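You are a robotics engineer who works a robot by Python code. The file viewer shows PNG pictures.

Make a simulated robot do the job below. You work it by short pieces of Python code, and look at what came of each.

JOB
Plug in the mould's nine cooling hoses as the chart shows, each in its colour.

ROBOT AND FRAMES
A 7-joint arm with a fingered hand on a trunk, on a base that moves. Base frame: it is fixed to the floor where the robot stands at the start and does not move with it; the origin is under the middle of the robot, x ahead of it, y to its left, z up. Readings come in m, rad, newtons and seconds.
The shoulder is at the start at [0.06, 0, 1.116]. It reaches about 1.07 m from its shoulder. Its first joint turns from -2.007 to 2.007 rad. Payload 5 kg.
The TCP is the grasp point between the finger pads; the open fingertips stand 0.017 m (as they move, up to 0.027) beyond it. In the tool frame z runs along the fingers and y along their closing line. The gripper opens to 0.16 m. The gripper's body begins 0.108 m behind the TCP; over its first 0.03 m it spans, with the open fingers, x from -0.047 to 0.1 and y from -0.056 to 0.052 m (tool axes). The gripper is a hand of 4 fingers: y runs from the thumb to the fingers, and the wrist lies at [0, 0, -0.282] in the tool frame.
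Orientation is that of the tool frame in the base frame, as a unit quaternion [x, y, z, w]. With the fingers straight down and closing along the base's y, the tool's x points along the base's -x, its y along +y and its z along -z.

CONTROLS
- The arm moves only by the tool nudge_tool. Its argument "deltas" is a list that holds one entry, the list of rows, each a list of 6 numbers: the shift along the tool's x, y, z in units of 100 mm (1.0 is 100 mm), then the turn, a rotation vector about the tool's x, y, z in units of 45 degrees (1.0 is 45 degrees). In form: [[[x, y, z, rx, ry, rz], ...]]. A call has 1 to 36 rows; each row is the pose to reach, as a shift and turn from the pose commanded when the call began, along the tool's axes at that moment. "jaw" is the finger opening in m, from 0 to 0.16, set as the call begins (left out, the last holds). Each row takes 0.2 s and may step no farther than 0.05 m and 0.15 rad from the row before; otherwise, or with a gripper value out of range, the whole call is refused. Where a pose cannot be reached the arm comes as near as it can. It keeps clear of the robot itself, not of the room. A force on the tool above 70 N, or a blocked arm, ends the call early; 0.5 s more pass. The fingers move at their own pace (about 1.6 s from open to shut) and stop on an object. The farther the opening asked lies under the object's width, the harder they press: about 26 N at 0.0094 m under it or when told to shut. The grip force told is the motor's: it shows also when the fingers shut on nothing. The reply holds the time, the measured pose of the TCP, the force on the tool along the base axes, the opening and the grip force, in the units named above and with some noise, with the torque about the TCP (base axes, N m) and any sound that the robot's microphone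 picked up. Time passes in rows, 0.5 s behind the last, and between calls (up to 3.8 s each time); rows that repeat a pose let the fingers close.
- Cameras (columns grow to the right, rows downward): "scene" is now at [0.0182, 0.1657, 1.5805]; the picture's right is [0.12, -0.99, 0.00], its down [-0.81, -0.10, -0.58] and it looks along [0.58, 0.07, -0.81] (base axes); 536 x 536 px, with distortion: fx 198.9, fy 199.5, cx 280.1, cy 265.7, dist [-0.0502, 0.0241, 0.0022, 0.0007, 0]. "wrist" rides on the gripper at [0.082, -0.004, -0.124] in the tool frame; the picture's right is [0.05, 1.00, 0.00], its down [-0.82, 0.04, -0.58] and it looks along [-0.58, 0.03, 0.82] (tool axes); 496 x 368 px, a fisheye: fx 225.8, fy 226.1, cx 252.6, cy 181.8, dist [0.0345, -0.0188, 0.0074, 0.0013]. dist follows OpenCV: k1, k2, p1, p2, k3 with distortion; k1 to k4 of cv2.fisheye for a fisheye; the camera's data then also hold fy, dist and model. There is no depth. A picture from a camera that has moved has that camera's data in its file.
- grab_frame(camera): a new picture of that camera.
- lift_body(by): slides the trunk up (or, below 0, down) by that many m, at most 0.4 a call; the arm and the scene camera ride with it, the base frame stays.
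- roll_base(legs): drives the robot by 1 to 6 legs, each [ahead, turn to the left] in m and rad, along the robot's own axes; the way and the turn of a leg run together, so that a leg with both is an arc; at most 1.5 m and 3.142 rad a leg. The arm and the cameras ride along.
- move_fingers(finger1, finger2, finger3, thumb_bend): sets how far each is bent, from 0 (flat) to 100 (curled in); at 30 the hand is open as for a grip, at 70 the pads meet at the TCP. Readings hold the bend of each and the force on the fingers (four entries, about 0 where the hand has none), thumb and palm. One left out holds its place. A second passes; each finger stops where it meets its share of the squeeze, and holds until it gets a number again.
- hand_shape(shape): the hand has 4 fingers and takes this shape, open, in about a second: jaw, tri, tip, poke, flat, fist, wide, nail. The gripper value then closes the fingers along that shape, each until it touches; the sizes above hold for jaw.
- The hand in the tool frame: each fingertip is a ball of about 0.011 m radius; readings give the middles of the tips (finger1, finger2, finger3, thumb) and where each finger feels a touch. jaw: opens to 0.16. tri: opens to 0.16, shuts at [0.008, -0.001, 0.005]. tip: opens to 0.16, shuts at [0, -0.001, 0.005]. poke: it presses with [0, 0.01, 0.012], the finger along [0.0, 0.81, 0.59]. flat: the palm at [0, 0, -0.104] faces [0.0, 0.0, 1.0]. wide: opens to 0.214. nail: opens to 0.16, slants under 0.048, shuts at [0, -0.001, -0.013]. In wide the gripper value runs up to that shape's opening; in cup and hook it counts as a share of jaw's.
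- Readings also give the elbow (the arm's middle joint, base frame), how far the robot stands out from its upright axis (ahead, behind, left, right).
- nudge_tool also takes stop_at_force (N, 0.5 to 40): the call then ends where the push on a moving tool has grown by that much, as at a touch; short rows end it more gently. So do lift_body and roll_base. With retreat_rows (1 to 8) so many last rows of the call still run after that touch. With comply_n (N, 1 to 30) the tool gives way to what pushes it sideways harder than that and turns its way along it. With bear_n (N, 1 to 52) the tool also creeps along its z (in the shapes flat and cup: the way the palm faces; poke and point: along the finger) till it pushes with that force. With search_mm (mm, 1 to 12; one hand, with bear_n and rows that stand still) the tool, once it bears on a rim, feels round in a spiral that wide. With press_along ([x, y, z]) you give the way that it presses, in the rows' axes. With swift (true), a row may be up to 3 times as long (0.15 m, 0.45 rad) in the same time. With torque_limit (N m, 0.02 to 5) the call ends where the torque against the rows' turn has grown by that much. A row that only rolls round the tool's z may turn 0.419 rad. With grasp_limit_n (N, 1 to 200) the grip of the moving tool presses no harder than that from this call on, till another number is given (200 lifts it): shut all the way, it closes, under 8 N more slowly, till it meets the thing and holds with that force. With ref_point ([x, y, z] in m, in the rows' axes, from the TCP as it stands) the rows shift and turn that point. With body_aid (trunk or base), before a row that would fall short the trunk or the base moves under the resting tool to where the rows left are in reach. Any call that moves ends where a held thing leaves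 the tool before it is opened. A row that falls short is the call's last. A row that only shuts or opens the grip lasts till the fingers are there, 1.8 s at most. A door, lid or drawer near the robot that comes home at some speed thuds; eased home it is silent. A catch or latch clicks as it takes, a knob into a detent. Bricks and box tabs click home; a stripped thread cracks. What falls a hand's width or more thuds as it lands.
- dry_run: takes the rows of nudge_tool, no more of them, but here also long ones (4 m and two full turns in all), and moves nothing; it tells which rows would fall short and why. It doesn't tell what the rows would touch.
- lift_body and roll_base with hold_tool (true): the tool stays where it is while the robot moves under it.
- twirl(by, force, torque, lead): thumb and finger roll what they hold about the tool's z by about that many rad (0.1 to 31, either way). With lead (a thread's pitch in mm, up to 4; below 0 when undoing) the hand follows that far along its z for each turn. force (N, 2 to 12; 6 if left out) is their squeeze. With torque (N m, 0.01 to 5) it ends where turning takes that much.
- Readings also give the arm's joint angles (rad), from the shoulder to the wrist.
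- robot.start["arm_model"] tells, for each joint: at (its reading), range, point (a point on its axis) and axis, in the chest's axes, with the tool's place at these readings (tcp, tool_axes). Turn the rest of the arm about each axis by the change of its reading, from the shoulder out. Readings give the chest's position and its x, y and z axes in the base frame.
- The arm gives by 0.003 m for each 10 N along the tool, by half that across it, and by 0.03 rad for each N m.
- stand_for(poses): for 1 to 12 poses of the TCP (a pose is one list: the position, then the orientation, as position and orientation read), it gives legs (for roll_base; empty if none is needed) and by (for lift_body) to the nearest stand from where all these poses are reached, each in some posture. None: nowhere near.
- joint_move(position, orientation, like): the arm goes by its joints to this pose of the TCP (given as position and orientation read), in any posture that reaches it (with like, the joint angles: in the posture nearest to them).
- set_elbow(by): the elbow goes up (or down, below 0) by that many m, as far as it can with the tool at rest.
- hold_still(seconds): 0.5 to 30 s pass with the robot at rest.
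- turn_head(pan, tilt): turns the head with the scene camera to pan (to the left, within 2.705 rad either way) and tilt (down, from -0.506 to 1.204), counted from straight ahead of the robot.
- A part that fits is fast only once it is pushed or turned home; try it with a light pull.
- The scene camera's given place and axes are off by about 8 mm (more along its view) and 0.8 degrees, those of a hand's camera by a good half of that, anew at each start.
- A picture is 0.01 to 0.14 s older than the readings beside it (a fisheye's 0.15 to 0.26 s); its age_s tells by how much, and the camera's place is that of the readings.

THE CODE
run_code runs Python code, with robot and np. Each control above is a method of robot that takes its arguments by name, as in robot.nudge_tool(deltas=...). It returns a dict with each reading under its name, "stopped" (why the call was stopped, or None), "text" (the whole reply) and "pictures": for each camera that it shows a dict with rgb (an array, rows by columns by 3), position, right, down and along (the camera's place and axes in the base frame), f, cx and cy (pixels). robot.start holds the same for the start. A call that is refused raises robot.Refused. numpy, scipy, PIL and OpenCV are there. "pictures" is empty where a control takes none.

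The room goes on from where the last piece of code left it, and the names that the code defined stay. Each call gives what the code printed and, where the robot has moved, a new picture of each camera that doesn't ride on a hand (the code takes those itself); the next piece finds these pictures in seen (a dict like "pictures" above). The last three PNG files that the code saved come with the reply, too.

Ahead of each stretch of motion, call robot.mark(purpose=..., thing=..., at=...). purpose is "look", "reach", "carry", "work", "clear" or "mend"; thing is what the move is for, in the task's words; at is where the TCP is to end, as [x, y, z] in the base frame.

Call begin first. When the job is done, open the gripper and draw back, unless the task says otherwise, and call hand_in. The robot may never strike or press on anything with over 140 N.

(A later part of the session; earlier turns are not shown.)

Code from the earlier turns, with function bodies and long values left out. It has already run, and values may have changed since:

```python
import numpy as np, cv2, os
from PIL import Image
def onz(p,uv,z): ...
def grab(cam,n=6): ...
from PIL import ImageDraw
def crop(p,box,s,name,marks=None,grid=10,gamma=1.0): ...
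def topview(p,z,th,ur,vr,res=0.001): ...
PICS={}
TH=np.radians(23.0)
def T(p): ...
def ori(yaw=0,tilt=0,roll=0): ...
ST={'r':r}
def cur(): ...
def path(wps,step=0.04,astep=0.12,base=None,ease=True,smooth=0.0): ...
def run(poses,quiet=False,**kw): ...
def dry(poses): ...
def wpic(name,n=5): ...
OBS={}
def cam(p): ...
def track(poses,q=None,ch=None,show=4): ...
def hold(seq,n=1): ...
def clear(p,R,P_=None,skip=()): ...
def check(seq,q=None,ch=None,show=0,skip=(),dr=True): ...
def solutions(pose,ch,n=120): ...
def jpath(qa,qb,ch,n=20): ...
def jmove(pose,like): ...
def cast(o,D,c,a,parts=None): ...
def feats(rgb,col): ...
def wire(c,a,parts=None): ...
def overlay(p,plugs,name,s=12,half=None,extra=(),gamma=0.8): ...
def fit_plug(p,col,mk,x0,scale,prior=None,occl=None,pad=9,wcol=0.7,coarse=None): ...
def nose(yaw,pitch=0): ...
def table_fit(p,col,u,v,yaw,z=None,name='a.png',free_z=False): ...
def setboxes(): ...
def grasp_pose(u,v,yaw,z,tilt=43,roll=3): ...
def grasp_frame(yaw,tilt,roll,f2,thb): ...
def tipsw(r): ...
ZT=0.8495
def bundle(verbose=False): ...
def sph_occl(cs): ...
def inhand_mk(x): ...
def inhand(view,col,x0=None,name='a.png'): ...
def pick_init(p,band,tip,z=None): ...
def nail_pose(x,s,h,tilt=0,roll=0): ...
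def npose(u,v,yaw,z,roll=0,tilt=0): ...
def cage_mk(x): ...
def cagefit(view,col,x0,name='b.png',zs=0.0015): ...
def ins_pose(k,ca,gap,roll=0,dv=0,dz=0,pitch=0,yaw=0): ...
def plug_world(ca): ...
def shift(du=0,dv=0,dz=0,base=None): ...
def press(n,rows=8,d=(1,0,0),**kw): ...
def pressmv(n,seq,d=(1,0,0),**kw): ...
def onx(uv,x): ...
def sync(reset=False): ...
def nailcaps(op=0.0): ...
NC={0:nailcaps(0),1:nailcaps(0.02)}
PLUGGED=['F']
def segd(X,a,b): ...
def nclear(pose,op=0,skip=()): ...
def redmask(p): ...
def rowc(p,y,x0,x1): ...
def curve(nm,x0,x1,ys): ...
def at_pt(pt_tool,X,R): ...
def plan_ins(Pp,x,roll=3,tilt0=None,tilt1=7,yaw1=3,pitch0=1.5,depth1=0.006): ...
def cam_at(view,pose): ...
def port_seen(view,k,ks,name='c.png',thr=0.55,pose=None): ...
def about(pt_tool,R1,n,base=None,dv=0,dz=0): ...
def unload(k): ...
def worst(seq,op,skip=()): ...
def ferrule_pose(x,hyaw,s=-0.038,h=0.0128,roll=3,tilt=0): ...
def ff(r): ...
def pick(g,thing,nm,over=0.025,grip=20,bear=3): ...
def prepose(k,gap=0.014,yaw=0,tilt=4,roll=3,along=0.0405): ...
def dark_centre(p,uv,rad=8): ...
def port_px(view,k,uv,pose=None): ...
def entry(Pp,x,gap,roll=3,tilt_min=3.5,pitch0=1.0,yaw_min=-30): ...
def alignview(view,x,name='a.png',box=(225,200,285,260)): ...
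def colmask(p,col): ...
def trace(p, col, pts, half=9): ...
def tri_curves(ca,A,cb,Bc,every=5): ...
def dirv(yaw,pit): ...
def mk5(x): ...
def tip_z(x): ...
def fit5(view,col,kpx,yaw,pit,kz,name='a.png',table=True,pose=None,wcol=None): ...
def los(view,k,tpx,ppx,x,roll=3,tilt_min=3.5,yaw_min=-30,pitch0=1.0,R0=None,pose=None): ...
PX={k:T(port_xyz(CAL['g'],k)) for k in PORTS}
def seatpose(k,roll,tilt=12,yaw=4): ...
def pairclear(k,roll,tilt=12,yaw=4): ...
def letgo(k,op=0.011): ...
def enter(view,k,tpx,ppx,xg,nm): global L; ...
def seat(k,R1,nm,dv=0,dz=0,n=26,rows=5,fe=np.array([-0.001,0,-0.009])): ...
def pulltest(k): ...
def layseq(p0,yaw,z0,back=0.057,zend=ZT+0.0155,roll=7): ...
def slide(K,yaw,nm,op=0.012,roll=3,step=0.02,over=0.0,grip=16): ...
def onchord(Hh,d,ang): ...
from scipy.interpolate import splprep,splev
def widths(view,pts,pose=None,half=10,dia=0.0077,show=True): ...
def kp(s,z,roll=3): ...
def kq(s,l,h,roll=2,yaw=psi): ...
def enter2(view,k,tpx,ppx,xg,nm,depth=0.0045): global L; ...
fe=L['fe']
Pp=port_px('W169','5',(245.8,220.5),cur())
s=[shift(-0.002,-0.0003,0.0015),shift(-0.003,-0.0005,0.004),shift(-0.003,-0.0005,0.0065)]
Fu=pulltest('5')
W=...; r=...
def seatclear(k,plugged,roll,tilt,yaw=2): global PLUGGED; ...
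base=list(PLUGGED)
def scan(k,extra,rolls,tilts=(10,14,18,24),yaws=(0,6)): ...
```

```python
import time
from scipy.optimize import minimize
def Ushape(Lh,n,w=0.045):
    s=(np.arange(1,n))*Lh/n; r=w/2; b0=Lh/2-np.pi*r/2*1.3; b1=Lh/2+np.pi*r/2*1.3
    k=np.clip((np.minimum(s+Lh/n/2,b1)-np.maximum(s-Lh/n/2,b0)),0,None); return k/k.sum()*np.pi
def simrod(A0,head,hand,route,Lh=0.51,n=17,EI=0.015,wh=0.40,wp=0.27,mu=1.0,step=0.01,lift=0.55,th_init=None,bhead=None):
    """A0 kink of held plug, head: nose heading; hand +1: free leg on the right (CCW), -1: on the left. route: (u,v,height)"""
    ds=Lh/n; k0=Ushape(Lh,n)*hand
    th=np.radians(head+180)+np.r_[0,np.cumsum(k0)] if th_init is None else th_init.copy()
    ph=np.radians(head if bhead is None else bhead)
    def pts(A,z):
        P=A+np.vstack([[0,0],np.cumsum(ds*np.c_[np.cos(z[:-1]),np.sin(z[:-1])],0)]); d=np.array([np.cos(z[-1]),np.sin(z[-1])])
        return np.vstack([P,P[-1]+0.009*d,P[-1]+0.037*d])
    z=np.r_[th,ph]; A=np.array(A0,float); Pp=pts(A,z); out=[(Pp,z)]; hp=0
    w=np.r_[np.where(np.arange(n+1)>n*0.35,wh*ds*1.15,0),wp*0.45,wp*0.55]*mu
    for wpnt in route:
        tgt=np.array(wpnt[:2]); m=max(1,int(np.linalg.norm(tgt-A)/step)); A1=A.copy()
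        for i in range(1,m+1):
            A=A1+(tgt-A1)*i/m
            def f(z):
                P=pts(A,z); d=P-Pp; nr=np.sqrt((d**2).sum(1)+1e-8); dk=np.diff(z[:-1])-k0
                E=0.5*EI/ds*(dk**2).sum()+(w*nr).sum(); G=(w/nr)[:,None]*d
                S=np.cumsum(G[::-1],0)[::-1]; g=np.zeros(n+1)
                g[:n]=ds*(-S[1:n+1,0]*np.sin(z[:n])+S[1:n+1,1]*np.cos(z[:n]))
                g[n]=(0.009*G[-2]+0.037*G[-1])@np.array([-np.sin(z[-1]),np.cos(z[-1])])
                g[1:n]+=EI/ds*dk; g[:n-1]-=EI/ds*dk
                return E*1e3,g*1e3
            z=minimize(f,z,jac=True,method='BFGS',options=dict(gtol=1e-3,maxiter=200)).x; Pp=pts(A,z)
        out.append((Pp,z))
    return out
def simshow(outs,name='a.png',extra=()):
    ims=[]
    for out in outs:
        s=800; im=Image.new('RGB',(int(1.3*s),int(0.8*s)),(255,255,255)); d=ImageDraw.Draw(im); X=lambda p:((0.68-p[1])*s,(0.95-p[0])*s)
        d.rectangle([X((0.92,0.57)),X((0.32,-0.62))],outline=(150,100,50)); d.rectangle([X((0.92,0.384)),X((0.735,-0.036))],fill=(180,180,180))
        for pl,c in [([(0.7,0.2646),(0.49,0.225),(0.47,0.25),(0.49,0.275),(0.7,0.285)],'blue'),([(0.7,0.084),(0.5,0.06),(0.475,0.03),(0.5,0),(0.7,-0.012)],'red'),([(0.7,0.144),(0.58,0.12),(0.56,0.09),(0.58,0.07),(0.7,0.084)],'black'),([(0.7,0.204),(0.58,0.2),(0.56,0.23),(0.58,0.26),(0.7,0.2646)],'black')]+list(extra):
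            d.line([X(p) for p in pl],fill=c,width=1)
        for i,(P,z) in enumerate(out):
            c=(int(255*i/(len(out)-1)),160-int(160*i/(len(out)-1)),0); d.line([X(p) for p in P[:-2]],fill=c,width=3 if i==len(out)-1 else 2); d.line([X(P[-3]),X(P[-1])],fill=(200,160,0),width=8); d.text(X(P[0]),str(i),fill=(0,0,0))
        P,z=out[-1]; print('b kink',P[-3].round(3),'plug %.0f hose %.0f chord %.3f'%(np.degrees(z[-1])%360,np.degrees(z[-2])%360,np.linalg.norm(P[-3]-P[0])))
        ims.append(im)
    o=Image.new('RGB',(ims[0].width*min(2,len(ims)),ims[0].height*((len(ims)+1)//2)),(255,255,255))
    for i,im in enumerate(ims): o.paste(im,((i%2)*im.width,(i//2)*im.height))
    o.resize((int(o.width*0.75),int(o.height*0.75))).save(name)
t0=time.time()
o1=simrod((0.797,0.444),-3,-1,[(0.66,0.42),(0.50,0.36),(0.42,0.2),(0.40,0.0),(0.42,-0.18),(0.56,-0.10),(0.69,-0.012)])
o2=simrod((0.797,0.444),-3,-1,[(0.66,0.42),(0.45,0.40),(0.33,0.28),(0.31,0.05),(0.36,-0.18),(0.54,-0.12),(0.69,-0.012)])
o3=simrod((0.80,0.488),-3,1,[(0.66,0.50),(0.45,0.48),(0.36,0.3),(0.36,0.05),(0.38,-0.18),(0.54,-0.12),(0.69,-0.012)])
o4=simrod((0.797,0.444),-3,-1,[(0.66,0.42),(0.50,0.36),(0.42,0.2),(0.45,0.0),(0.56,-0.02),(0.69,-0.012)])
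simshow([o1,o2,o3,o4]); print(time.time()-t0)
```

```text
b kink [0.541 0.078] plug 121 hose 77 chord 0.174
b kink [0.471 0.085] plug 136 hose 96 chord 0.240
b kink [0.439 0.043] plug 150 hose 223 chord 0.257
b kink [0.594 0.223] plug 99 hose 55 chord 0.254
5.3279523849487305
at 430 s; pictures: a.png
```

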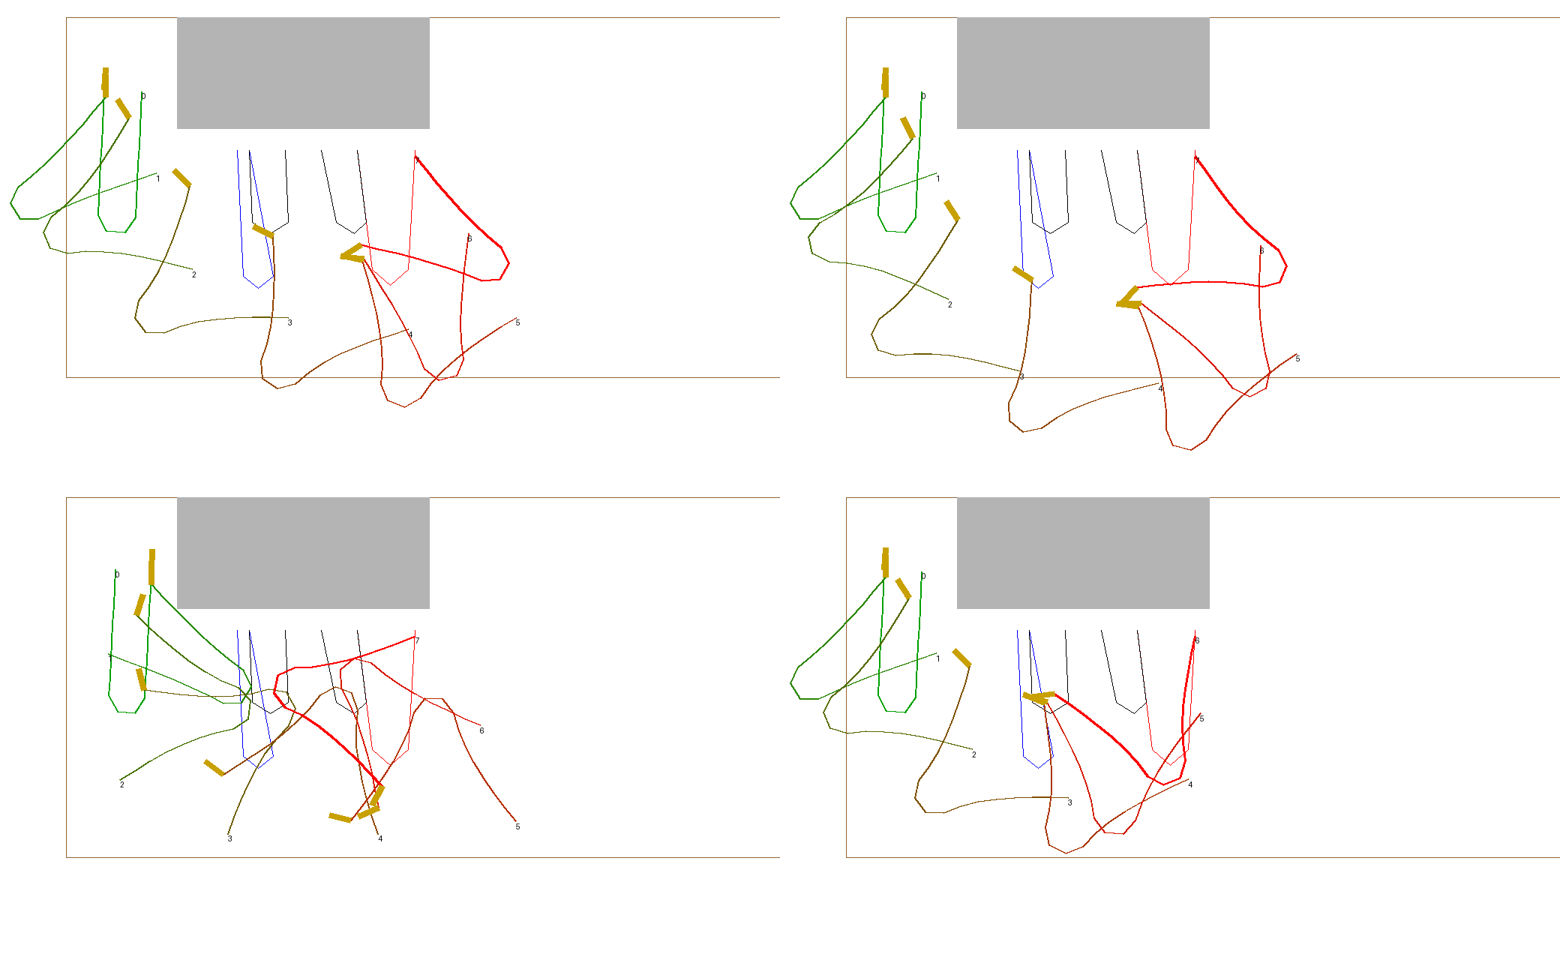

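```python
for v_,yw in ((0.488,-15),(0.443,10)):
    for ti in (0,10,15,20,25):
        g=npose(0.80,v_,yw,ZT+0.012,roll=4,tilt=ti)
        seq=path([shift(-0.04,0,0.05),npose(0.66,0.40,0,1.0,roll=3,tilt=ti),npose(0.78,v_,yw,0.93,roll=4,tilt=ti),g])
        q,w_,o=track(seq); print(v_,ti,'err %.3f'%w_,q.round(2),dry(seq)['text'].split('\n')[0][:150],nclear(g,1,skip=('table',)))
```

```text
0 [0.68 0.26 0.99] [-0.52  0.8   0.5   1.49 -0.8   0.9  -1.03] elb [0.35 0.03 1.45] err 0.000 0.00
4 [0.66 0.36 1.  ] [-0.69  0.94  0.51  1.17 -0.8   1.24 -1.12] elb [0.37 0.09 1.41] err 0.000 0.00
8 [0.74 0.46 0.94] [-1.    1.51  0.41  0.08 -0.9   1.76 -1.33] elb [0.38 0.19 1.24] err 0.034 0.05
12 [0.8  0.49 0.85] [-0.99  1.62  0.47  0.08 -0.85  1.54 -1.18] elb [0.38 0.19 1.2 ] err 0.087 0.11
0.488 0 err 0.122 [-0.99  1.62  0.47  0.08 -0.85  1.54 -1.18] would fall short: row 8, 9, 10, 11, 12, 13 (row 8: the arm is stretched; short by 0.009 m and 0.017 rad; no clear posture reaches the last pose from h {'blue': (0.0222, 'th2'), 'chart': (0.0362, 'wrist0'), 'foot': (0.0364, 'wrist0'), 'bot': (0.085, 'th2')}
0 [0.68 0.26 0.99] [-0.52  0.8   0.5   1.49 -0.8   0.9  -1.03] elb [0.35 0.03 1.45] err 0.000 0.00
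4 [0.66 0.36 1.  ] [-0.7   0.86  0.48  1.31 -0.83  1.06 -0.96] elb [0.35 0.09 1.43] err 0.000 0.00
8 [0.74 0.46 0.94] [-0.99  1.41  0.37  0.32 -0.9   1.5  -1.11] elb [0.36 0.22 1.19] err 0.008 0.01
12 [0.8  0.49 0.85] [-0.98  1.52  0.4   0.32 -0.85  1.29 -0.96] elb [0.36 0.21 1.15] err 0.065 0.08
0.488 10 err 0.089 [-0.98  1.52  0.4   0.32 -0.85  1.29 -0.96] would fall short: row 9, 10, 11, 12, 13 (row 9: the arm is stretched; short by 0.008 m and 0.017 rad; no clear posture reaches the last pose from here {'blue': (0.024, 'th2'), 'foot': (0.0486, 'wrist0'), 'chart': (0.0486, 'wrist0'), 'bot': (0.0865, 'th2')}
0 [0.68 0.26 0.99] [-0.52  0.8   0.5   1.49 -0.8   0.9  -1.03] elb [0.35 0.03 1.45] err 0.000 0.00
4 [0.66 0.36 1.  ] [-0.72  0.83  0.46  1.38 -0.85  0.97 -0.87] elb [0.34 0.09 1.44] err 0.000 0.00
8 [0.74 0.46 0.94] [-0.98  1.34  0.35  0.47 -0.92  1.36 -0.98] elb [0.37 0.2  1.26] err 0.000 0.00
12 [0.8  0.49 0.85] [-1.05  1.66  0.35  0.03 -0.89  1.39 -1.01] elb [0.37 0.21 1.18] err 0.053 0.07
0.488 15 err 0.073 [-1.05  1.66  0.35  0.03 -0.89  1.39 -1.01] would fall short: row 10, 11, 12, 13 (row 10: the arm is stretched; short by 0.028 m and 0.052 rad; no clear posture reaches the last pose from here;  {'blue': (0.0249, 'th2'), 'foot': (0.0548, 'wrist0'), 'chart': (0.055, 'wrist0'), 'bot': (0.0873, 'th2')}
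0 [0.68 0.26 0.99] [-0.52  0.8   0.5   1.49 -0.8   0.9  -1.03] elb [0.35 0.03 1.45] err 0.000 0.00
4 [0.66 0.36 1.  ] [-0.74  0.8   0.43  1.44 -0.89  0.89 -0.77] elb [0.33 0.09 1.45] err 0.000 0.00
8 [0.74 0.46 0.94] [-0.98  1.25  0.32  0.67 -0.94  1.19 -0.8 ] elb [0.37 0.2  1.29] err 0.000 0.00
12 [0.8  0.49 0.85] [-1.04  1.61  0.32  0.17 -0.92  1.26 -0.88] elb [0.37 0.21 1.2 ] err 0.044 0.07
0.488 20 err 0.064 [-1.04  1.61  0.32  0.17 -0.92  1.26 -0.88] would fall short: row 10, 11, 12, 13 (row 10: the arm is stretched; short by 0.014 m and 0.017 rad; no clear posture reaches the last pose from here;  {'blue': (0.0258, 'th2'), 'foot': (0.0623, 'wrist0'), 'chart': (0.0642, 'wrist0'), 'bot': (0.0879, 'th2')}
0 [0.68 0.26 0.99] [-0.52  0.8   0.5   1.49 -0.8   0.9  -1.03] elb [0.35 0.03 1.45] err 0.000 0.00
4 [0.66 0.36 1.  ] [-0.77  0.77  0.39  1.49 -0.93  0.81 -0.67] elb [0.32 0.1  1.46] err 0.000 0.00
8 [0.74 0.46 0.94] [-1.    1.2   0.28  0.8  -0.99  1.07 -0.65] elb [0.36 0.2  1.31] err 0.000 0.00
12 [0.81 0.49 0.85] [-1.03  1.5   0.28  0.43 -0.98  1.07 -0.65] elb [0.35 0.22 1.15] err 0.033 0.05
0.488 25 err 0.047 [-1.03  1.5   0.28  0.43 -0.98  1.07 -0.65] would fall short: row 11, 12, 13 (row 11: the arm is stretched; short by 0.034 m and 0.035 rad; no clear posture reaches the last pose from here; it d {'blue': (0.0267, 'th2'), 'foot': (0.0734, 'wrist0'), 'chart': (0.0768, 'wrist0'), 'bot': (0.0885, 'th2')}
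0 [0.68 0.26 0.99] [-0.52  0.79  0.5   1.49 -0.8   0.9  -1.03] elb [0.35 0.03 1.46] err 0.000 0.00
4 [0.66 0.37 1.  ] [-0.71  0.96  0.51  1.13 -0.8   1.27 -1.13] elb [0.37 0.1  1.4 ] err 0.000 0.00
8 [0.76 0.44 0.93] [-0.95  1.52  0.45  0.1  -0.91  1.74 -1.68] elb [0.39 0.18 1.24] err 0.042 0.06
11 [0.8  0.45 0.85] [-0.94  1.61  0.48  0.1  -0.86  1.58 -1.67] elb [0.39 0.17 1.2 ] err 0.073 0.10
0.443 0 err 0.103 [-0.94  1.61  0.48  0.1  -0.86  1.58 -1.67] would fall short: row 8, 9, 10, 11, 12 (row 8: the arm is stretched; short by 0.019 m and 0.017 rad; no clear posture reaches the last pose from here; {'chart': (-0.0091, 'wrist0'), 'foot': (-0.0088, 'wrist0'), 'blue': (0.0017, 'cam0'), 'bot': (0.041, 'th2')}
0 [0.68 0.26 0.99] [-0.52  0.79  0.5   1.49 -0.8   0.9  -1.03] elb [0.35 0.03 1.46] err 0.000 0.00
4 [0.66 0.37 1.  ] [-0.72  0.88  0.48  1.29 -0.83  1.07 -0.95] elb [0.35 0.09 1.43] err 0.000 0.00
8 [0.76 0.44 0.93] [-0.97  1.53  0.43  0.09 -0.91  1.59 -1.58] elb [0.38 0.18 1.23] err 0.009 0.01
11 [0.8  0.45 0.85] [-0.95  1.63  0.47  0.09 -0.87  1.42 -1.58] elb [0.39 0.17 1.19] err 0.041 0.05
0.443 10 err 0.055 [-0.95  1.63  0.47  0.09 -0.87  1.42 -1.58] would fall short: row 9, 10, 11, 12 (row 9: the arm is stretched; short by 0.009 m and 0.017 rad; no clear posture reaches the last pose from here; it {'foot': (-0.0169, 'wrist0'), 'chart': (-0.0169, 'wrist0'), 'blue': (-0.0082, 'wrist0'), 'bot': (0.0397, 'th2')}
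0 [0.68 0.26 0.99] [-0.52  0.79  0.5   1.49 -0.8   0.9  -1.03] elb [0.35 0.03 1.46] err 0.000 0.00
4 [0.66 0.37 1.  ] [-0.73  0.84  0.46  1.36 -0.86  0.98 -0.86] elb [0.34 0.09 1.44] err 0.000 0.00
8 [0.76 0.44 0.93] [-0.88  1.34  0.46  0.54 -0.9   1.25 -1.31] elb [0.39 0.17 1.26] err 0.000 0.00
11 [0.8  0.45 0.85] [-0.96  1.66  0.48  0.04 -0.9   1.35 -1.53] elb [0.38 0.18 1.18] err 0.024 0.03
0.443 15 err 0.032 [-0.96  1.66  0.48  0.04 -0.9   1.35 -1.53] would fall short: row 10, 11, 12 (row 10: the arm is stretched; short by 0.015 m and 0.017 rad; no clear posture reaches the last pose from here; it d {'foot': (-0.0206, 'wrist0'), 'chart': (-0.0206, 'wrist0'), 'blue': (-0.0119, 'wrist0'), 'bot': (0.0389, 'th2')}
0 [0.68 0.26 0.99] [-0.52  0.79  0.5   1.49 -0.8   0.9  -1.03] elb [0.35 0.03 1.46] err 0.000 0.00
4 [0.66 0.37 1.  ] [-0.76  0.81  0.42  1.42 -0.89  0.89 -0.75] elb [0.33 0.1  1.45] err 0.000 0.00
8 [0.76 0.44 0.93] [-0.85  1.24  0.45  0.77 -0.92  1.04 -1.12] elb [0.39 0.16 1.3 ] err 0.000 0.00
11 [0.8  0.45 0.85] [-0.96  1.65  0.48  0.1  -0.92  1.24 -1.44] elb [0.39 0.18 1.19] err 0.010 0.01
0.443 20 err 0.013 [-0.96  1.65  0.48  0.1  -0.92  1.24 -1.44] would fall short: row 12 (row 12: the arm is stretched; short by 0.019 m and 0.0 rad; no clear posture reaches the last pose from here; it does with t {'foot': (-0.0209, 'wrist0'), 'blue': (-0.0151, 'th2'), 'chart': (-0.0141, 'wrist0'), 'bot': (0.0381, 'th2')}
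0 [0.68 0.26 0.99] [-0.52  0.79  0.5   1.49 -0.8   0.9  -1.03] elb [0.35 0.03 1.46] err 0.000 0.00
4 [0.66 0.37 1.  ] [-0.79  0.78  0.38  1.48 -0.94  0.8  -0.64] elb [0.32 0.1  1.46] err 0.000 0.00
8 [0.77 0.44 0.93] [-0.84  1.17  0.41  0.92 -0.97  0.88 -0.94] elb [0.38 0.15 1.32] err 0.000 0.00
11 [0.81 0.45 0.85] [-0.89  1.48  0.45  0.5  -0.95  0.95 -1.15] elb [0.39 0.17 1.21] err 0.000 0.00
0.443 25 err 0.000 [-0.89  1.48  0.45  0.5  -0.95  0.95 -1.15] every row is in reach {'blue': (-0.0178, 'th2'), 'foot': (-0.0059, 'wrist0'), 'chart': (0.0034, 'wrist0'), 'bot': (0.0372, 'th2')}
at 430 s; pictures: scene
```

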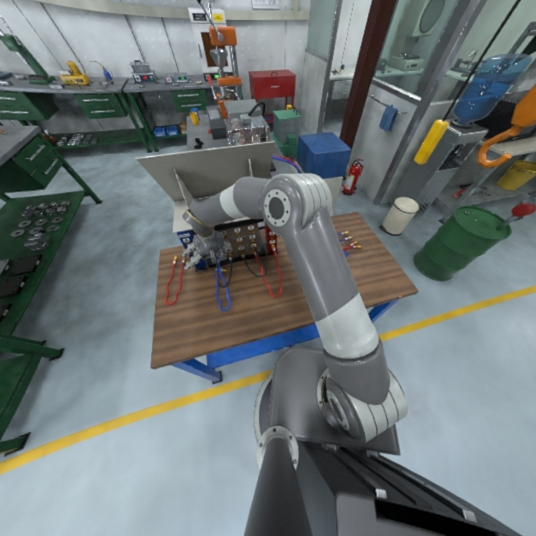

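```python
def simdrag(P0,route,j,EI=0.015,wh=0.40,wp=0.27,mu=1.0,step=0.012,kcl=0.5):
    """P0: polyline of the hose at rest (kink a ... kink b), resampled to n segs; the segment j is held (heading toward plug a = yaw)"""
    P0=np.array(P0); n=len(P0)-1; ds=np.linalg.norm(np.diff(P0,axis=0),axis=1).mean()
    th=np.unwrap(np.arctan2(*np.diff(P0,axis=0).T[::-1])); k0=np.diff(th)
    z=np.r_[th,th[0]+np.pi,th[-1]]
    def pts(A,z):
        P=np.vstack([[0,0],np.cumsum(ds*np.c_[np.cos(z[:n]),np.sin(z[:n])],0)]); P=P-P[j]+A
        da=np.array([np.cos(z[n]),np.sin(z[n])]); db=np.array([np.cos(z[n+1]),np.sin(z[n+1])])
        return np.vstack([P,P[0]+0.009*da,P[0]+0.037*da,P[-1]+0.009*db,P[-1]+0.037*db])
    w=np.r_[np.full(n+1,wh*ds),wp*.45,wp*.55,wp*.45,wp*.55]*mu
    A=P0[j].copy(); yw=th[j]; Pp=pts(A,z); out=[(Pp,z)]; th0=th[j]; y0=None
    cy=0.0
    for (u_,v_,dy) in route:
        tgt=np.array([u_,v_]); m=max(1,int(np.linalg.norm(tgt-A)/step)); A1=A.copy(); c1=cy
        for i in range(1,m+1):
            A=A1+(tgt-A1)*i/m; cy=c1+(np.radians(dy)-c1)*i/m
            def f(z):
                P=pts(A,z); d=P-Pp; nr=np.sqrt((d**2).sum(1)+1e-8); dk=np.diff(z[:n])-k0
                E=0.5*EI/ds*(dk**2).sum()+(w*nr).sum()+0.5*kcl*(z[j]-th0-cy)**2; G=(w/nr)[:,None]*d
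                Gn=G[:n+1].copy(); Gn[0]+=G[n+1]+G[n+2]; Gn[n]+=G[n+3]+G[n+4]
                g=np.zeros(n+2); t=ds*np.c_[-np.sin(z[:n]),np.cos(z[:n])]
                Sf=np.cumsum(Gn[::-1],0)[::-1]; Sb=np.cumsum(Gn,0)
                for s in range(n): g[s]=t[s]@Sf[s+1] if s>=j else -t[s]@Sb[s]
                g[n]=(0.009*G[n+1]+0.037*G[n+2])@np.array([-np.sin(z[n]),np.cos(z[n])]); g[n+1]=(0.009*G[n+3]+0.037*G[n+4])@np.array([-np.sin(z[n+1]),np.cos(z[n+1])])
                g[1:n]+=EI/ds*dk; g[:n-1]-=EI/ds*dk; g[j]+=kcl*(z[j]-th0-cy)
                return E*1e3,g*1e3
            z=minimize(f,z,jac=True,method='BFGS',options=dict(gtol=1e-3,maxiter=300)).x; Pp=pts(A,z)
        out.append((Pp,z))
    return out,n,k0
def dragshow(outs,name='a.png'):
    ims=[]
    for out,n,k0 in outs:
        s=700; im=Image.new('RGB',(int(1.15*s),int(0.8*s)),(255,255,255)); d=ImageDraw.Draw(im); X=lambda p:((0.68-p[1])*s,(0.95-p[0])*s)
        d.rectangle([X((0.92,0.57)),X((0.32,-0.62))],outline=(150,100,50)); d.rectangle([X((0.92,0.384)),X((0.735,-0.036))],fill=(180,180,180))
        for pl,c in OBS: d.line([X(p) for p in pl],fill=c,width=1)
        for i,(P,z) in enumerate(out):
            c=(int(255*i/(len(out)-1)),160-int(160*i/(len(out)-1)),0); d.line([X(p) for p in P[:n+1]],fill=c,width=2); d.line([X(P[0]),X(P[n+2])],fill=(200,160,0),width=7); d.line([X(P[n]),X(P[n+4])],fill=(160,120,0),width=7)
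        P,z=out[-1]; print('a',P[0].round(3),'%.0f'%(np.degrees(z[n])%360),'b',P[n].round(3),'%.0f'%(np.degrees(z[n+1])%360))
        ims.append(im)
    o=Image.new('RGB',(ims[0].width*min(2,len(ims)),ims[0].height*((len(ims)+1)//2)),(255,255,255))
    for i,im in enumerate(ims): o.paste(im,((i%2)*im.width,(i//2)*im.height))
    o.save(name)
S=grab('scene',8); PICS['S17']=S
im=topview(cam(S),ZT+0.004,TH,(0.33,0.92),(-0.6,0.6),res=0.001); im.save('b.png')
OBS=[([(0.7,0.2646),(0.49,0.225),(0.47,0.25),(0.49,0.275),(0.7,0.285)],'blue'),([(0.7,0.084),(0.5,0.06),(0.475,0.03),(0.5,0),(0.7,-0.012)],'red'),([(0.7,0.144),(0.58,0.12),(0.56,0.09),(0.58,0.07),(0.7,0.084)],'black'),([(0.7,0.204),(0.58,0.2),(0.56,0.23),(0.58,0.26),(0.7,0.2646)],'black')]
pl=np.array([(0.80,0.443),(0.74,0.448),(0.68,0.461),(0.63,0.458),(0.595,0.470),(0.574,0.495),(0.59,0.52),(0.63,0.52),(0.68,0.517),(0.74,0.497),(0.805,0.488)])
tck,_=splprep(pl.T,s=0); q=np.array(splev(np.linspace(0,1,400),tck)).T; s=np.r_[0,np.cumsum(np.linalg.norm(np.diff(q,axis=0),axis=1))]; print(s[-1])
P0=np.c_[np.interp(np.linspace(0,s[-1],22),s,q[:,0]),np.interp(np.linspace(0,s[-1],22),s,q[:,1])]
print(P0[7],P0[8])
d1=simdrag(P0,[(0.45,0.44,5),(0.38,0.36,35),(0.38,0.2,70),(0.41,0.05,85),(0.43,-0.04,88)],7)
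d2=simdrag(P0,[(0.45,0.44,15),(0.39,0.36,55),(0.39,0.2,90),(0.41,0.05,95),(0.43,-0.04,92)],7)
dragshow([d1,d2])
```

```text
0.49591057136035827
[0.6374 0.4578] [0.6141 0.4611]
a [0.445 0.122] 94 b [0.394 0.133] 91
a [0.432 0.123] 101 b [0.384 0.13 ] 93
at 430 s; pictures: b.png, a.png
```

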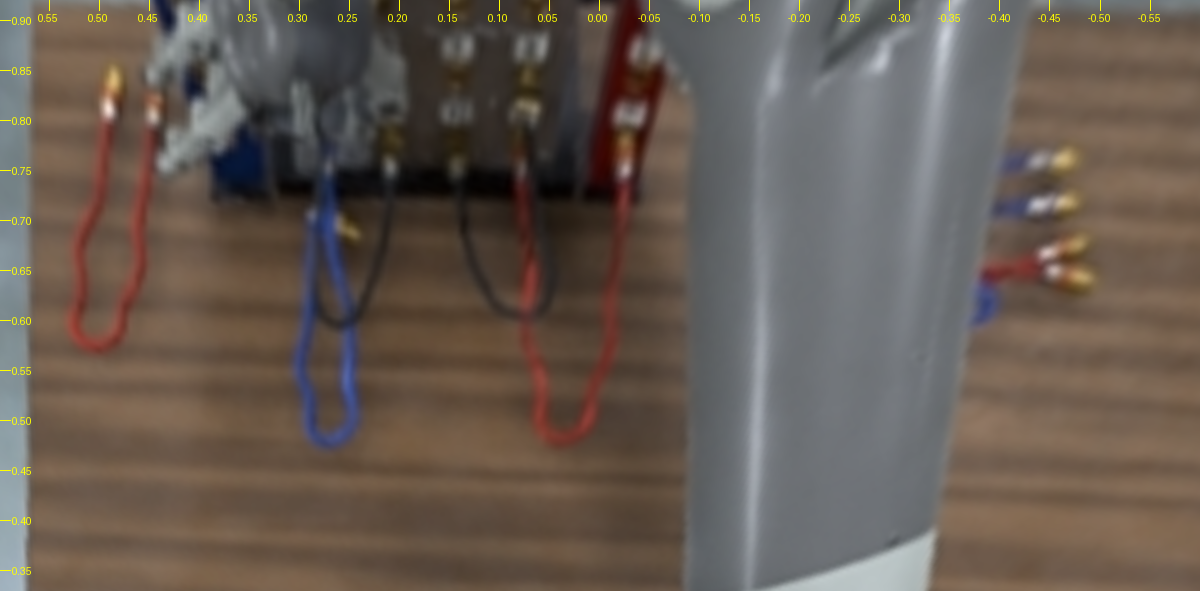

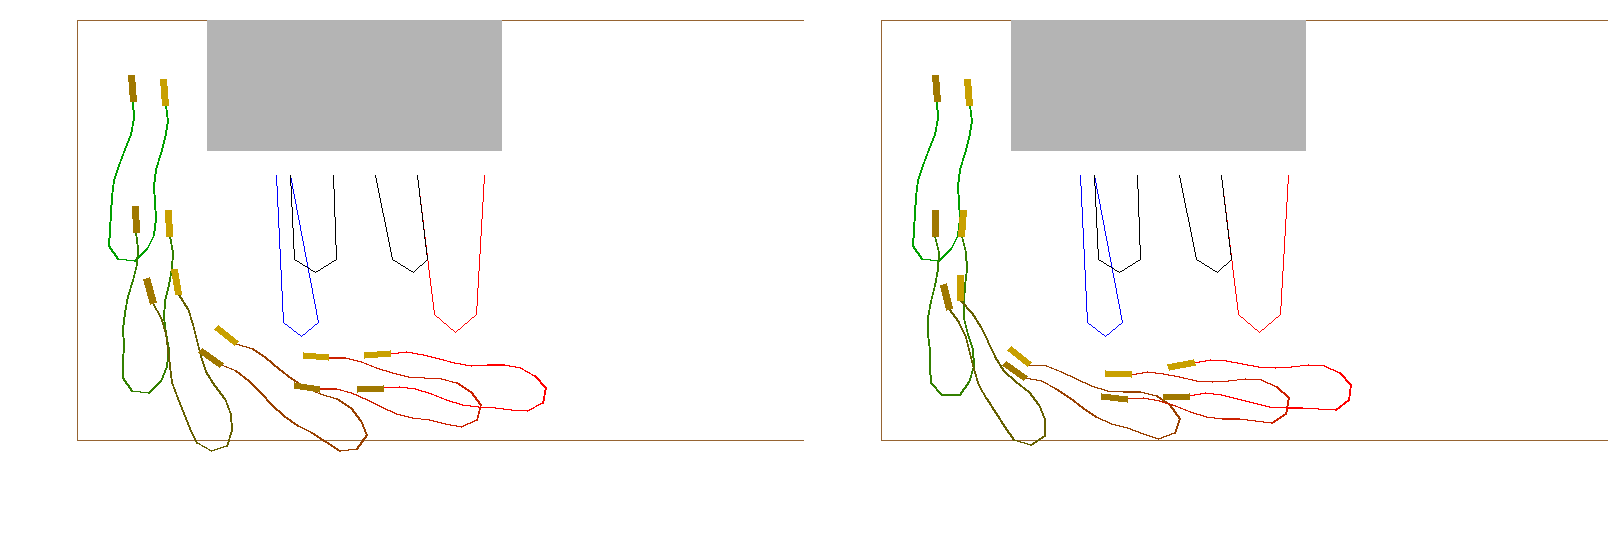

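```python
outs=[]
for A0,hd,mu in [((0.445,0.122),92,1.0),((0.445,0.122),92,0.7),((0.445,0.15),92,1.0),((0.45,0.07),92,1.0)]:
    outs.append(simrod(A0,hd,-1,[(0.52,0.09),(0.60,0.02),(0.72,-0.02)],mu=mu))
simshow(outs)
c=cam_at('W160',PICS['W160']['tool'])
for px in [(190,289),(230,284),(270,273),(300,272),(325,266),(340,271),(332,283),(300,290)]: print(T(onz(c,px,ZT+0.0035)).round(3))
```

```text
b kink [0.48  0.112] plug 161 hose 98 chord 0.274
b kink [0.53  0.097] plug 163 hose 86 chord 0.223
b kink [0.489 0.127] plug 158 hose 94 chord 0.274
b kink [0.465 0.08 ] plug 168 hose 105 chord 0.274
[0.771 0.454 0.853]
[0.713 0.46  0.853]
[0.658 0.455 0.853]
[0.624 0.472 0.853]
[0.593 0.475 0.853]
[0.575 0.501 0.853]
[0.589 0.529 0.853]
[0.635 0.522 0.853]
at 430 s; pictures: a.png
```

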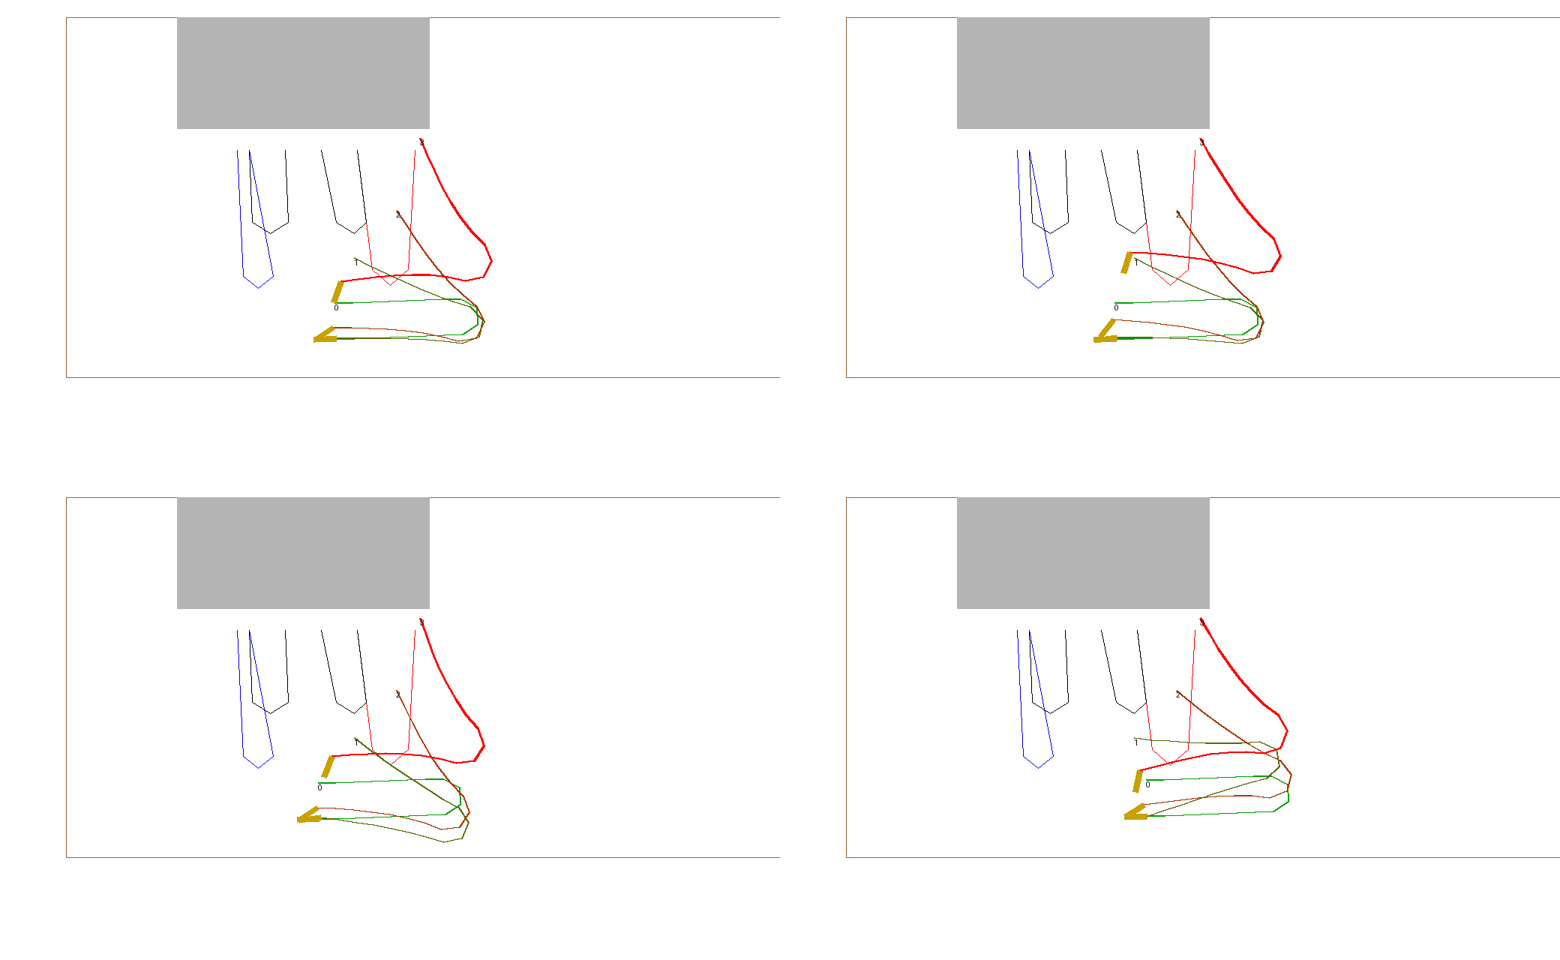

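```python
print([(k,p.get('time',None)) for k,p in PICS.items() if k.startswith('S')])
ims=[]
for k in ['S13','S14','S15']:
    if k in PICS:
        ims.append(topview(cam(PICS[k]),ZT+0.004,TH,(0.45,0.92),(-0.6,0.05),res=0.001))
o=Image.new('RGB',(sum(i.width for i in ims),ims[0].height)); x0=0
for i in ims: o.paste(i,(x0,0)); x0+=i.width
o.save('a.png')
print([(k,T(p['tool'][0]).round(2).tolist()) for k,p in PICS.items() if k.startswith('W') and 'tool' in p and T(p['tool'][0])[1]<-0.05][-22:])
print([(j['range']) for j in robot.start['arm_model']['joints']] if 'joints' in robot.start['arm_model'] else robot.start['arm_model'])
```

```text
[('S0', None), ('S1', None), ('S2', None), ('S3', None), ('S4', None), ('S5', None), ('S6', None), ('S7', None), ('S8', None), ('S9', None), ('S10', None), ('S11', None), ('S12', None), ('S13', None), ('S14', None), ('S15', None), ('S16', None), ('S17', None)]
[('W23', [0.48, -0.23, 0.87]), ('W24', [0.48, -0.23, 0.87]), ('W25', [0.48, -0.23, 0.88]), ('W26', [0.48, -0.23, 0.88]), ('W27', [0.47, -0.24, 0.87]), ('W28', [0.47, -0.24, 0.87]), ('W29', [0.47, -0.24, 0.89]), ('W30', [0.53, -0.07, 0.94]), ('W31', [0.52, -0.1, 0.92]), ('W32', [0.51, -0.1, 0.85]), ('W103', [0.52, -0.31, 0.92]), ('W104', [0.52, -0.31, 0.86]), ('W105', [0.48, -0.21, 1.1]), ('W106', [0.5, -0.32, 0.91]), ('W107', [0.51, -0.31, 0.85]), ('W108', [0.51, -0.32, 0.85]), ('W109', [0.44, -0.06, 0.91]), ('W110', [0.44, -0.06, 0.91]), ('W120', [0.43, -0.51, 0.92]), ('W121', [0.43, -0.52, 0.85]), ('W122', [0.43, -0.52, 0.85]), ('W123', [0.42, -0.12, 0.9])]
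{'at': [0.91682, 0.24312, 0.37647, 1.07058, -0.95609, 2.3349, -3.00999], 'range': [[-1.95477, 1.95477], [-0.31416, 2.70526], [-2.56563, 2.56563], [0.03491, 2.56563], [-2.86234, 2.86234], [-2.86234, 2.86234], [-3.00197, 3.00197]], 'point': [[0.06, 0.0, -0.0999], [0.06, 0.0, 0.0001], [0.077, -0.0221, 0.1127], [0.1499, -0.0934, 0.3667], [0.2407, -0.1566, 0.4385], [0.4567, -0.2966, 0.5104], [0.4567, -0.2966, 0.4404]], 'axis': [[0.0, 0.0, -1.0], [0.7937, 0.6084, 0.0], [0.1465, -0.1911, 0.9706], [0.521, 0.849, 0.0885], [0.8081, -0.524, 0.2691], [0.8588, 0.1133, -0.4997], [0.0006, 0.0, -1.0]], 'slides': [False, False, False, False, False, False, False], 'tcp': [0.4569, -0.2966, 0.2287], 'tool_axes': [[-1.0, 0.0004, -0.0006], [0.0004, 1.0, 0.0], [0.0006, 0.0, -1.0]]}
at 430 s; pictures: a.png
```

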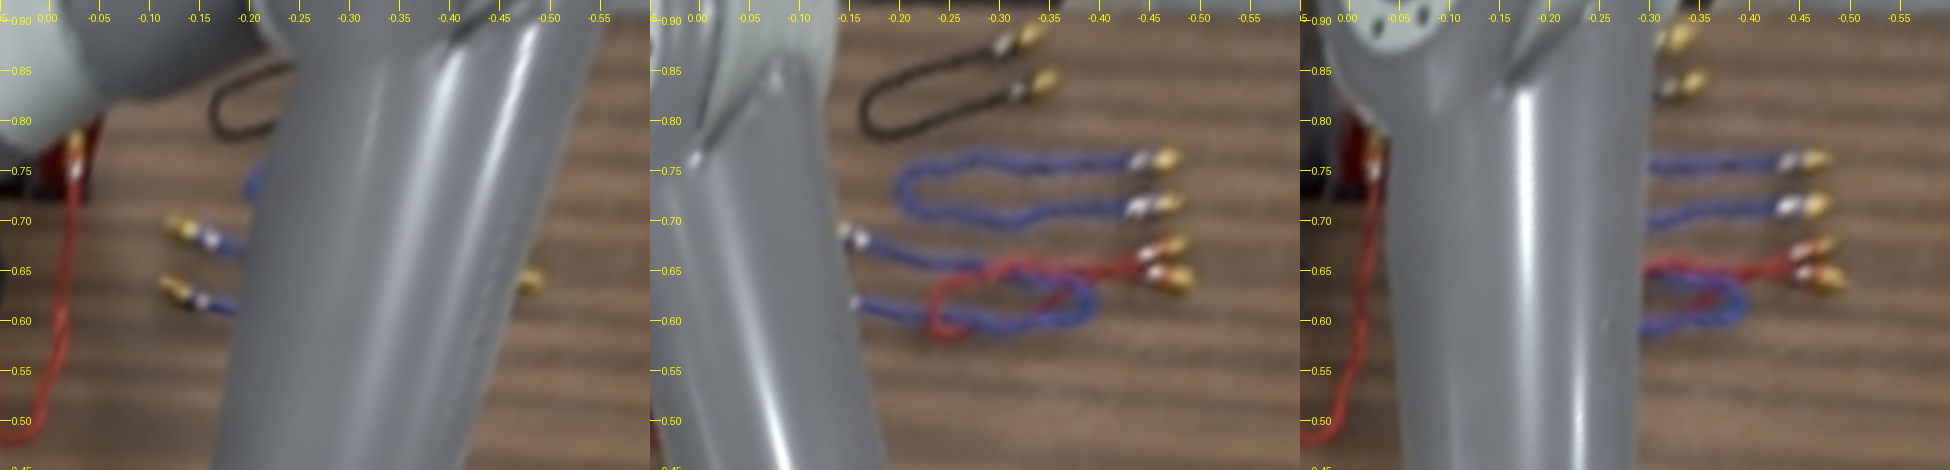

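```python
hv=npose(0.600,-0.232,5,0.925,roll=8,tilt=0)
w=[shift(-0.012,-0.002,0.022),npose(0.62,0.235,2,1.05,roll=4,tilt=8),npose(0.58,0.0,3,1.055,roll=6,tilt=3),npose(0.585,-0.19,5,0.98,roll=8),hv]
seq=path(w,step=0.045,smooth=2.5)
print([min(v[0] for k,v in nclear(p,1,skip=('table',)).items()) for p in seq])
if check(seq):
    robot.mark(purpose='reach',thing='loop of the red hose in the pile',at=[float(q) for q in hv[0]])
    r=run(hold(seq),jaw=0.018); ff(r)
    W=wpic('W172',6); crop(W,(0,0,496,368),2.6,'a.png',grid=20,gamma=0.7)
    c=cam_at('W172',W['tool']); c['rgb']=W['rgb']
    topview(c,ZT+0.005,TH,(0.52,0.80),(-0.52,-0.08),res=0.0004).save('b.png')
```

```text
[0.0135, 0.0335, 0.0548, 0.0696, 0.0651, 0.0626, 0.068, 0.076, 0.0835, 0.0644, 0.0637, 0.0834, 0.0828, 0.0783, 0.0794, 0.0831]
rows 16 ik err 0.000 limit margin 0.69 max dq 0.11 min clear (0.0167, 'mould', 'f3') row 0 end (0.0434, 'table', 'th') q [ 0.39  0.87  0.53  1.6  -0.63  1.   -2.09] elbow [ 0.29 -0.24  1.43]
  dry: every row is in reach
t 433.4 uvz [ 0.5991 -0.2296  0.9104] F(uvz) [0.1 0.3 0.1] Tq [-0.03  0.   -0.02] gap 0.0165 grip 0.0 stop None
   q [0.387, 0.869, 0.52, 1.604, -0.623, 0.988, -2.089] elbow [ 0.293 -0.235  1.434] chest z 1.2082
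   >> joints allow a turn about the tool's z of: [6.283, -1.047]
   >> stops so far: 1, the hardest at 97 N
   [0.1172 0.2762 0.1   ] ['finger forces: [0.1, 0.0, 0.0, 0.0, 0.1, 0.0]'] [] []
at 433 s; pictures: scene, a.png, b.png
```

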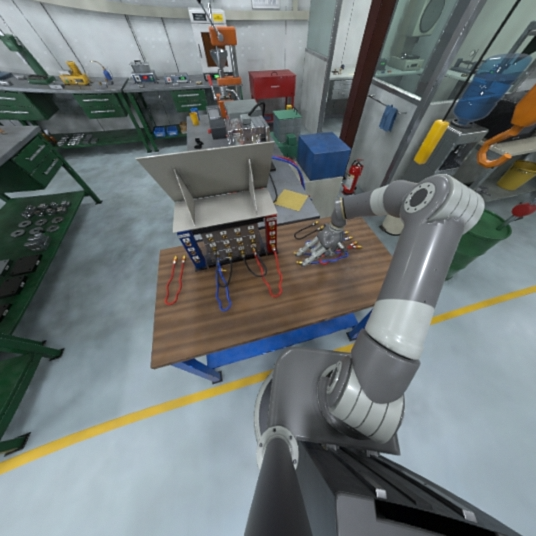

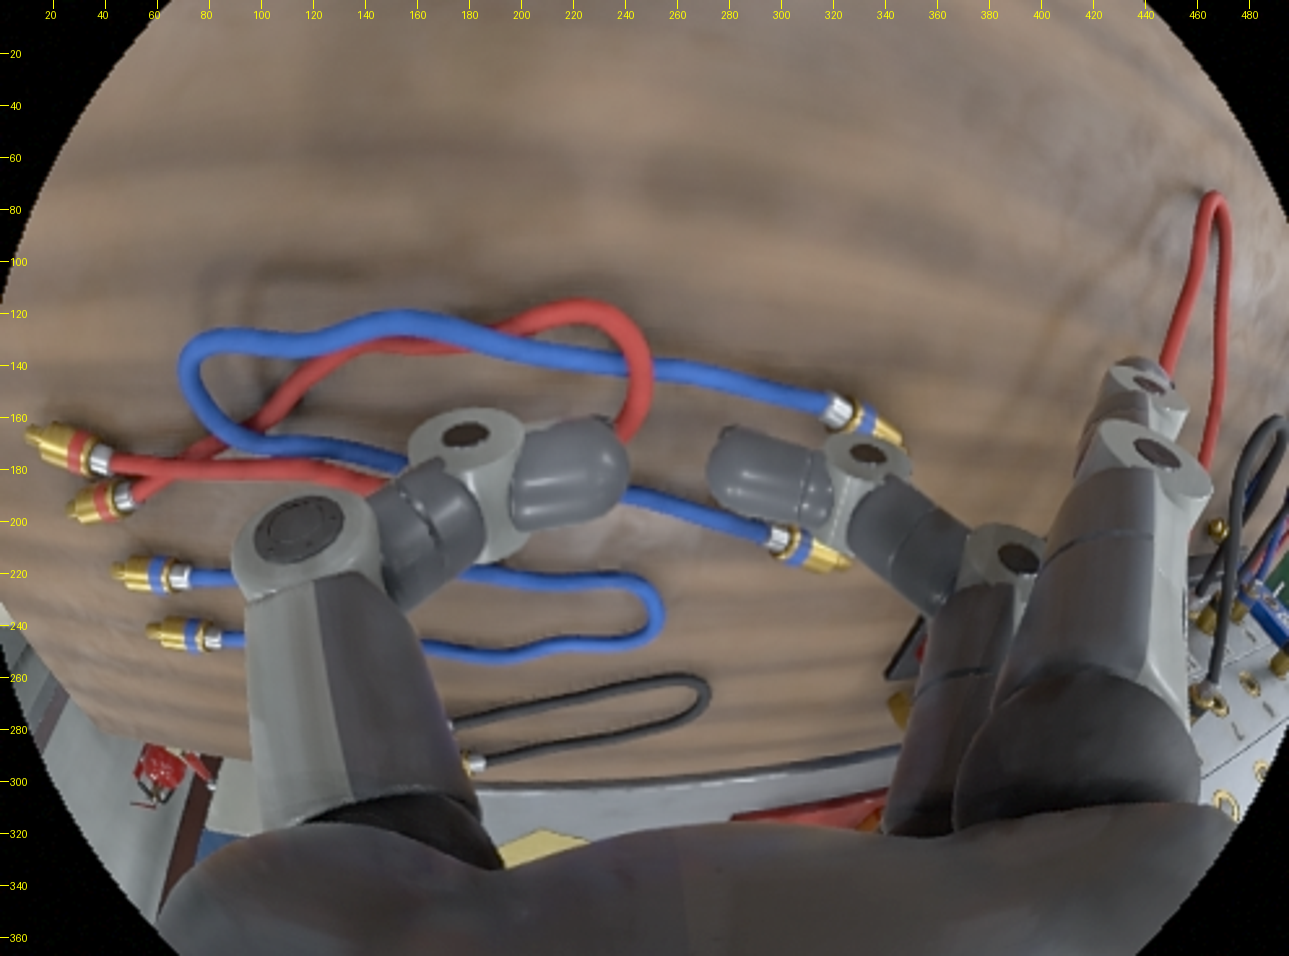

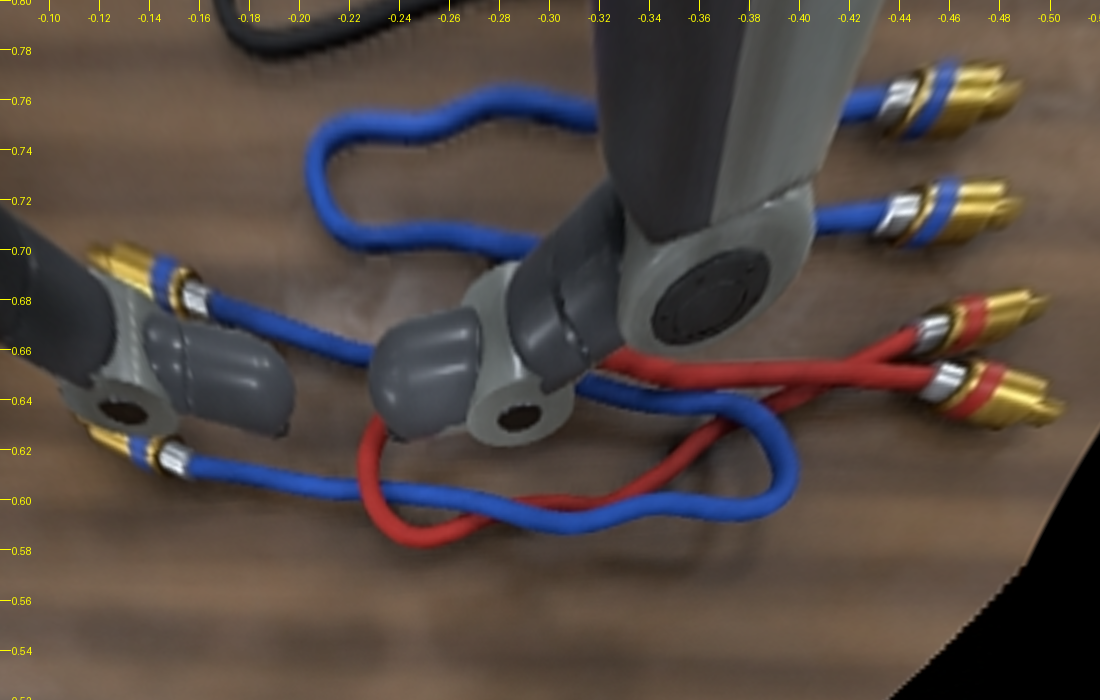

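```python
print('red'); o=widths('W172',[(205,122),(222,118.5),(236,122),(244,132),(246,146),(243,160)],dia=0.0069,half=8)
print('blue near'); o=widths('W172',[(255,142),(275,145),(295,150),(312,154)],dia=0.0069,half=8)
print('blue b2 (on table)'); o=widths('W172',[(195,222),(215,223.5),(235,224)],dia=0.0069,half=7)
c=cam_at('W172',W['tool'])
for z in (0.855,0.86,0.865,0.87): print(z,[T(onz(c,px,z)).round(4)[:2] for px in [(244,132),(246,146),(243,160)]], T(onz(c,(246,141),z-0.007)).round(4))
crop(W,(170,100,310,200),8,'a.png',grid=10,gamma=0.7)
```

```text
red
[206.9 122. ] w 7.4 d 0.213 [ 0.596  -0.2631  0.8336]
[212.6 120.7] w 7.6 d 0.208 [ 0.5928 -0.2579  0.8384]
[218.6 120. ] w 7.9 d 0.200 [ 0.5892 -0.2528  0.8456]
[224.7 119.5] w 8.9 d 0.177 [ 0.581  -0.2488  0.8667]
[230.5 120.6] w 8.6 d 0.183 [ 0.5835 -0.2437  0.8614]
[235.4 123.2] w 9.2 d 0.171 [ 0.581  -0.2409  0.8735]
[239.5 127.1] w 9.5 d 0.166 [ 0.5815 -0.2384  0.8799]
[243.  131.8] w 9.5 d 0.166 [ 0.5843 -0.2357  0.8817]
[245.1 137.3] w 9.1 d 0.173 [ 0.5906 -0.2329  0.8772]
[246.  143.2] w 10.0 d 0.157 [ 0.5879 -0.2344  0.8933]
[245.9 149.3] w 10.1 d 0.155 [ 0.5909 -0.2346  0.8968]
[244.5 155.3] w 9.7 d 0.161 [ 0.5974 -0.2344  0.8932]
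blue near
[257.  142.4] w 7.2 d 0.217 [ 0.6114 -0.2148  0.8403]
[263. 143.] w 8.1 d 0.193 [ 0.6011 -0.2147  0.8628]
[268.9 143.9] w 8.1 d 0.193 [ 0.6011 -0.2097  0.864 ]
[274.7 145.4] w 7.1 d 0.221 [ 0.6125 -0.1973  0.8419]
[280.6 146.5] w 8.1 d 0.193 [ 0.6014 -0.2     0.8671]
[286.2 148.6] w 8.1 d 0.194 [ 0.6021 -0.1953  0.8689]
[292.  150.2] w 7.2 d 0.218 [ 0.6123 -0.1819  0.8504]
[297.9 151.5] w 7.0 d 0.225 [ 0.6149 -0.1742  0.8471]
[303.7 153. ] w 7.1 d 0.222 [ 0.6137 -0.1699  0.8519]
[309.6 154.1] w 7.1 d 0.223 [ 0.6134 -0.1644  0.8539]
blue b2 (on table)
[196.9 223.1] w 5.8 d 0.273 [ 0.717  -0.2729  0.8431]
[202.9 223.8] w 6.2 d 0.255 [ 0.7048 -0.2653  0.8561]
[208.9 223.4] w 7.3 d 0.216 [ 0.6767 -0.2585  0.8828]
[214.9 223.4] w 7.1 d 0.222 [ 0.6807 -0.2527  0.8788]
[221.  223.3] w 7.4 d 0.212 [ 0.6737 -0.2474  0.8853]
[226.9 224. ] w 4.1 d 0.383 [ 0.7958 -0.2282  0.7677]
[232.9 224. ] w 4.1 d 0.382 [ 0.795  -0.2182  0.7687]
0.855 [array([ 0.5954, -0.2308]), array([ 0.6086, -0.2275]), array([ 0.623 , -0.2286])] [ 0.607  -0.2268  0.848 ]
0.86 [array([ 0.5933, -0.2315]), array([ 0.6062, -0.2284]), array([ 0.6202, -0.2294])] [ 0.6047 -0.2277  0.853 ]
0.865 [array([ 0.5913, -0.2323]), array([ 0.6038, -0.2292]), array([ 0.6173, -0.2303])] [ 0.6024 -0.2286  0.858 ]
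0.87 [array([ 0.5892, -0.2331]), array([ 0.6014, -0.2301]), array([ 0.6145, -0.2311])] [ 0.6001 -0.2294  0.863 ]
at 433 s; pictures: a.png
```

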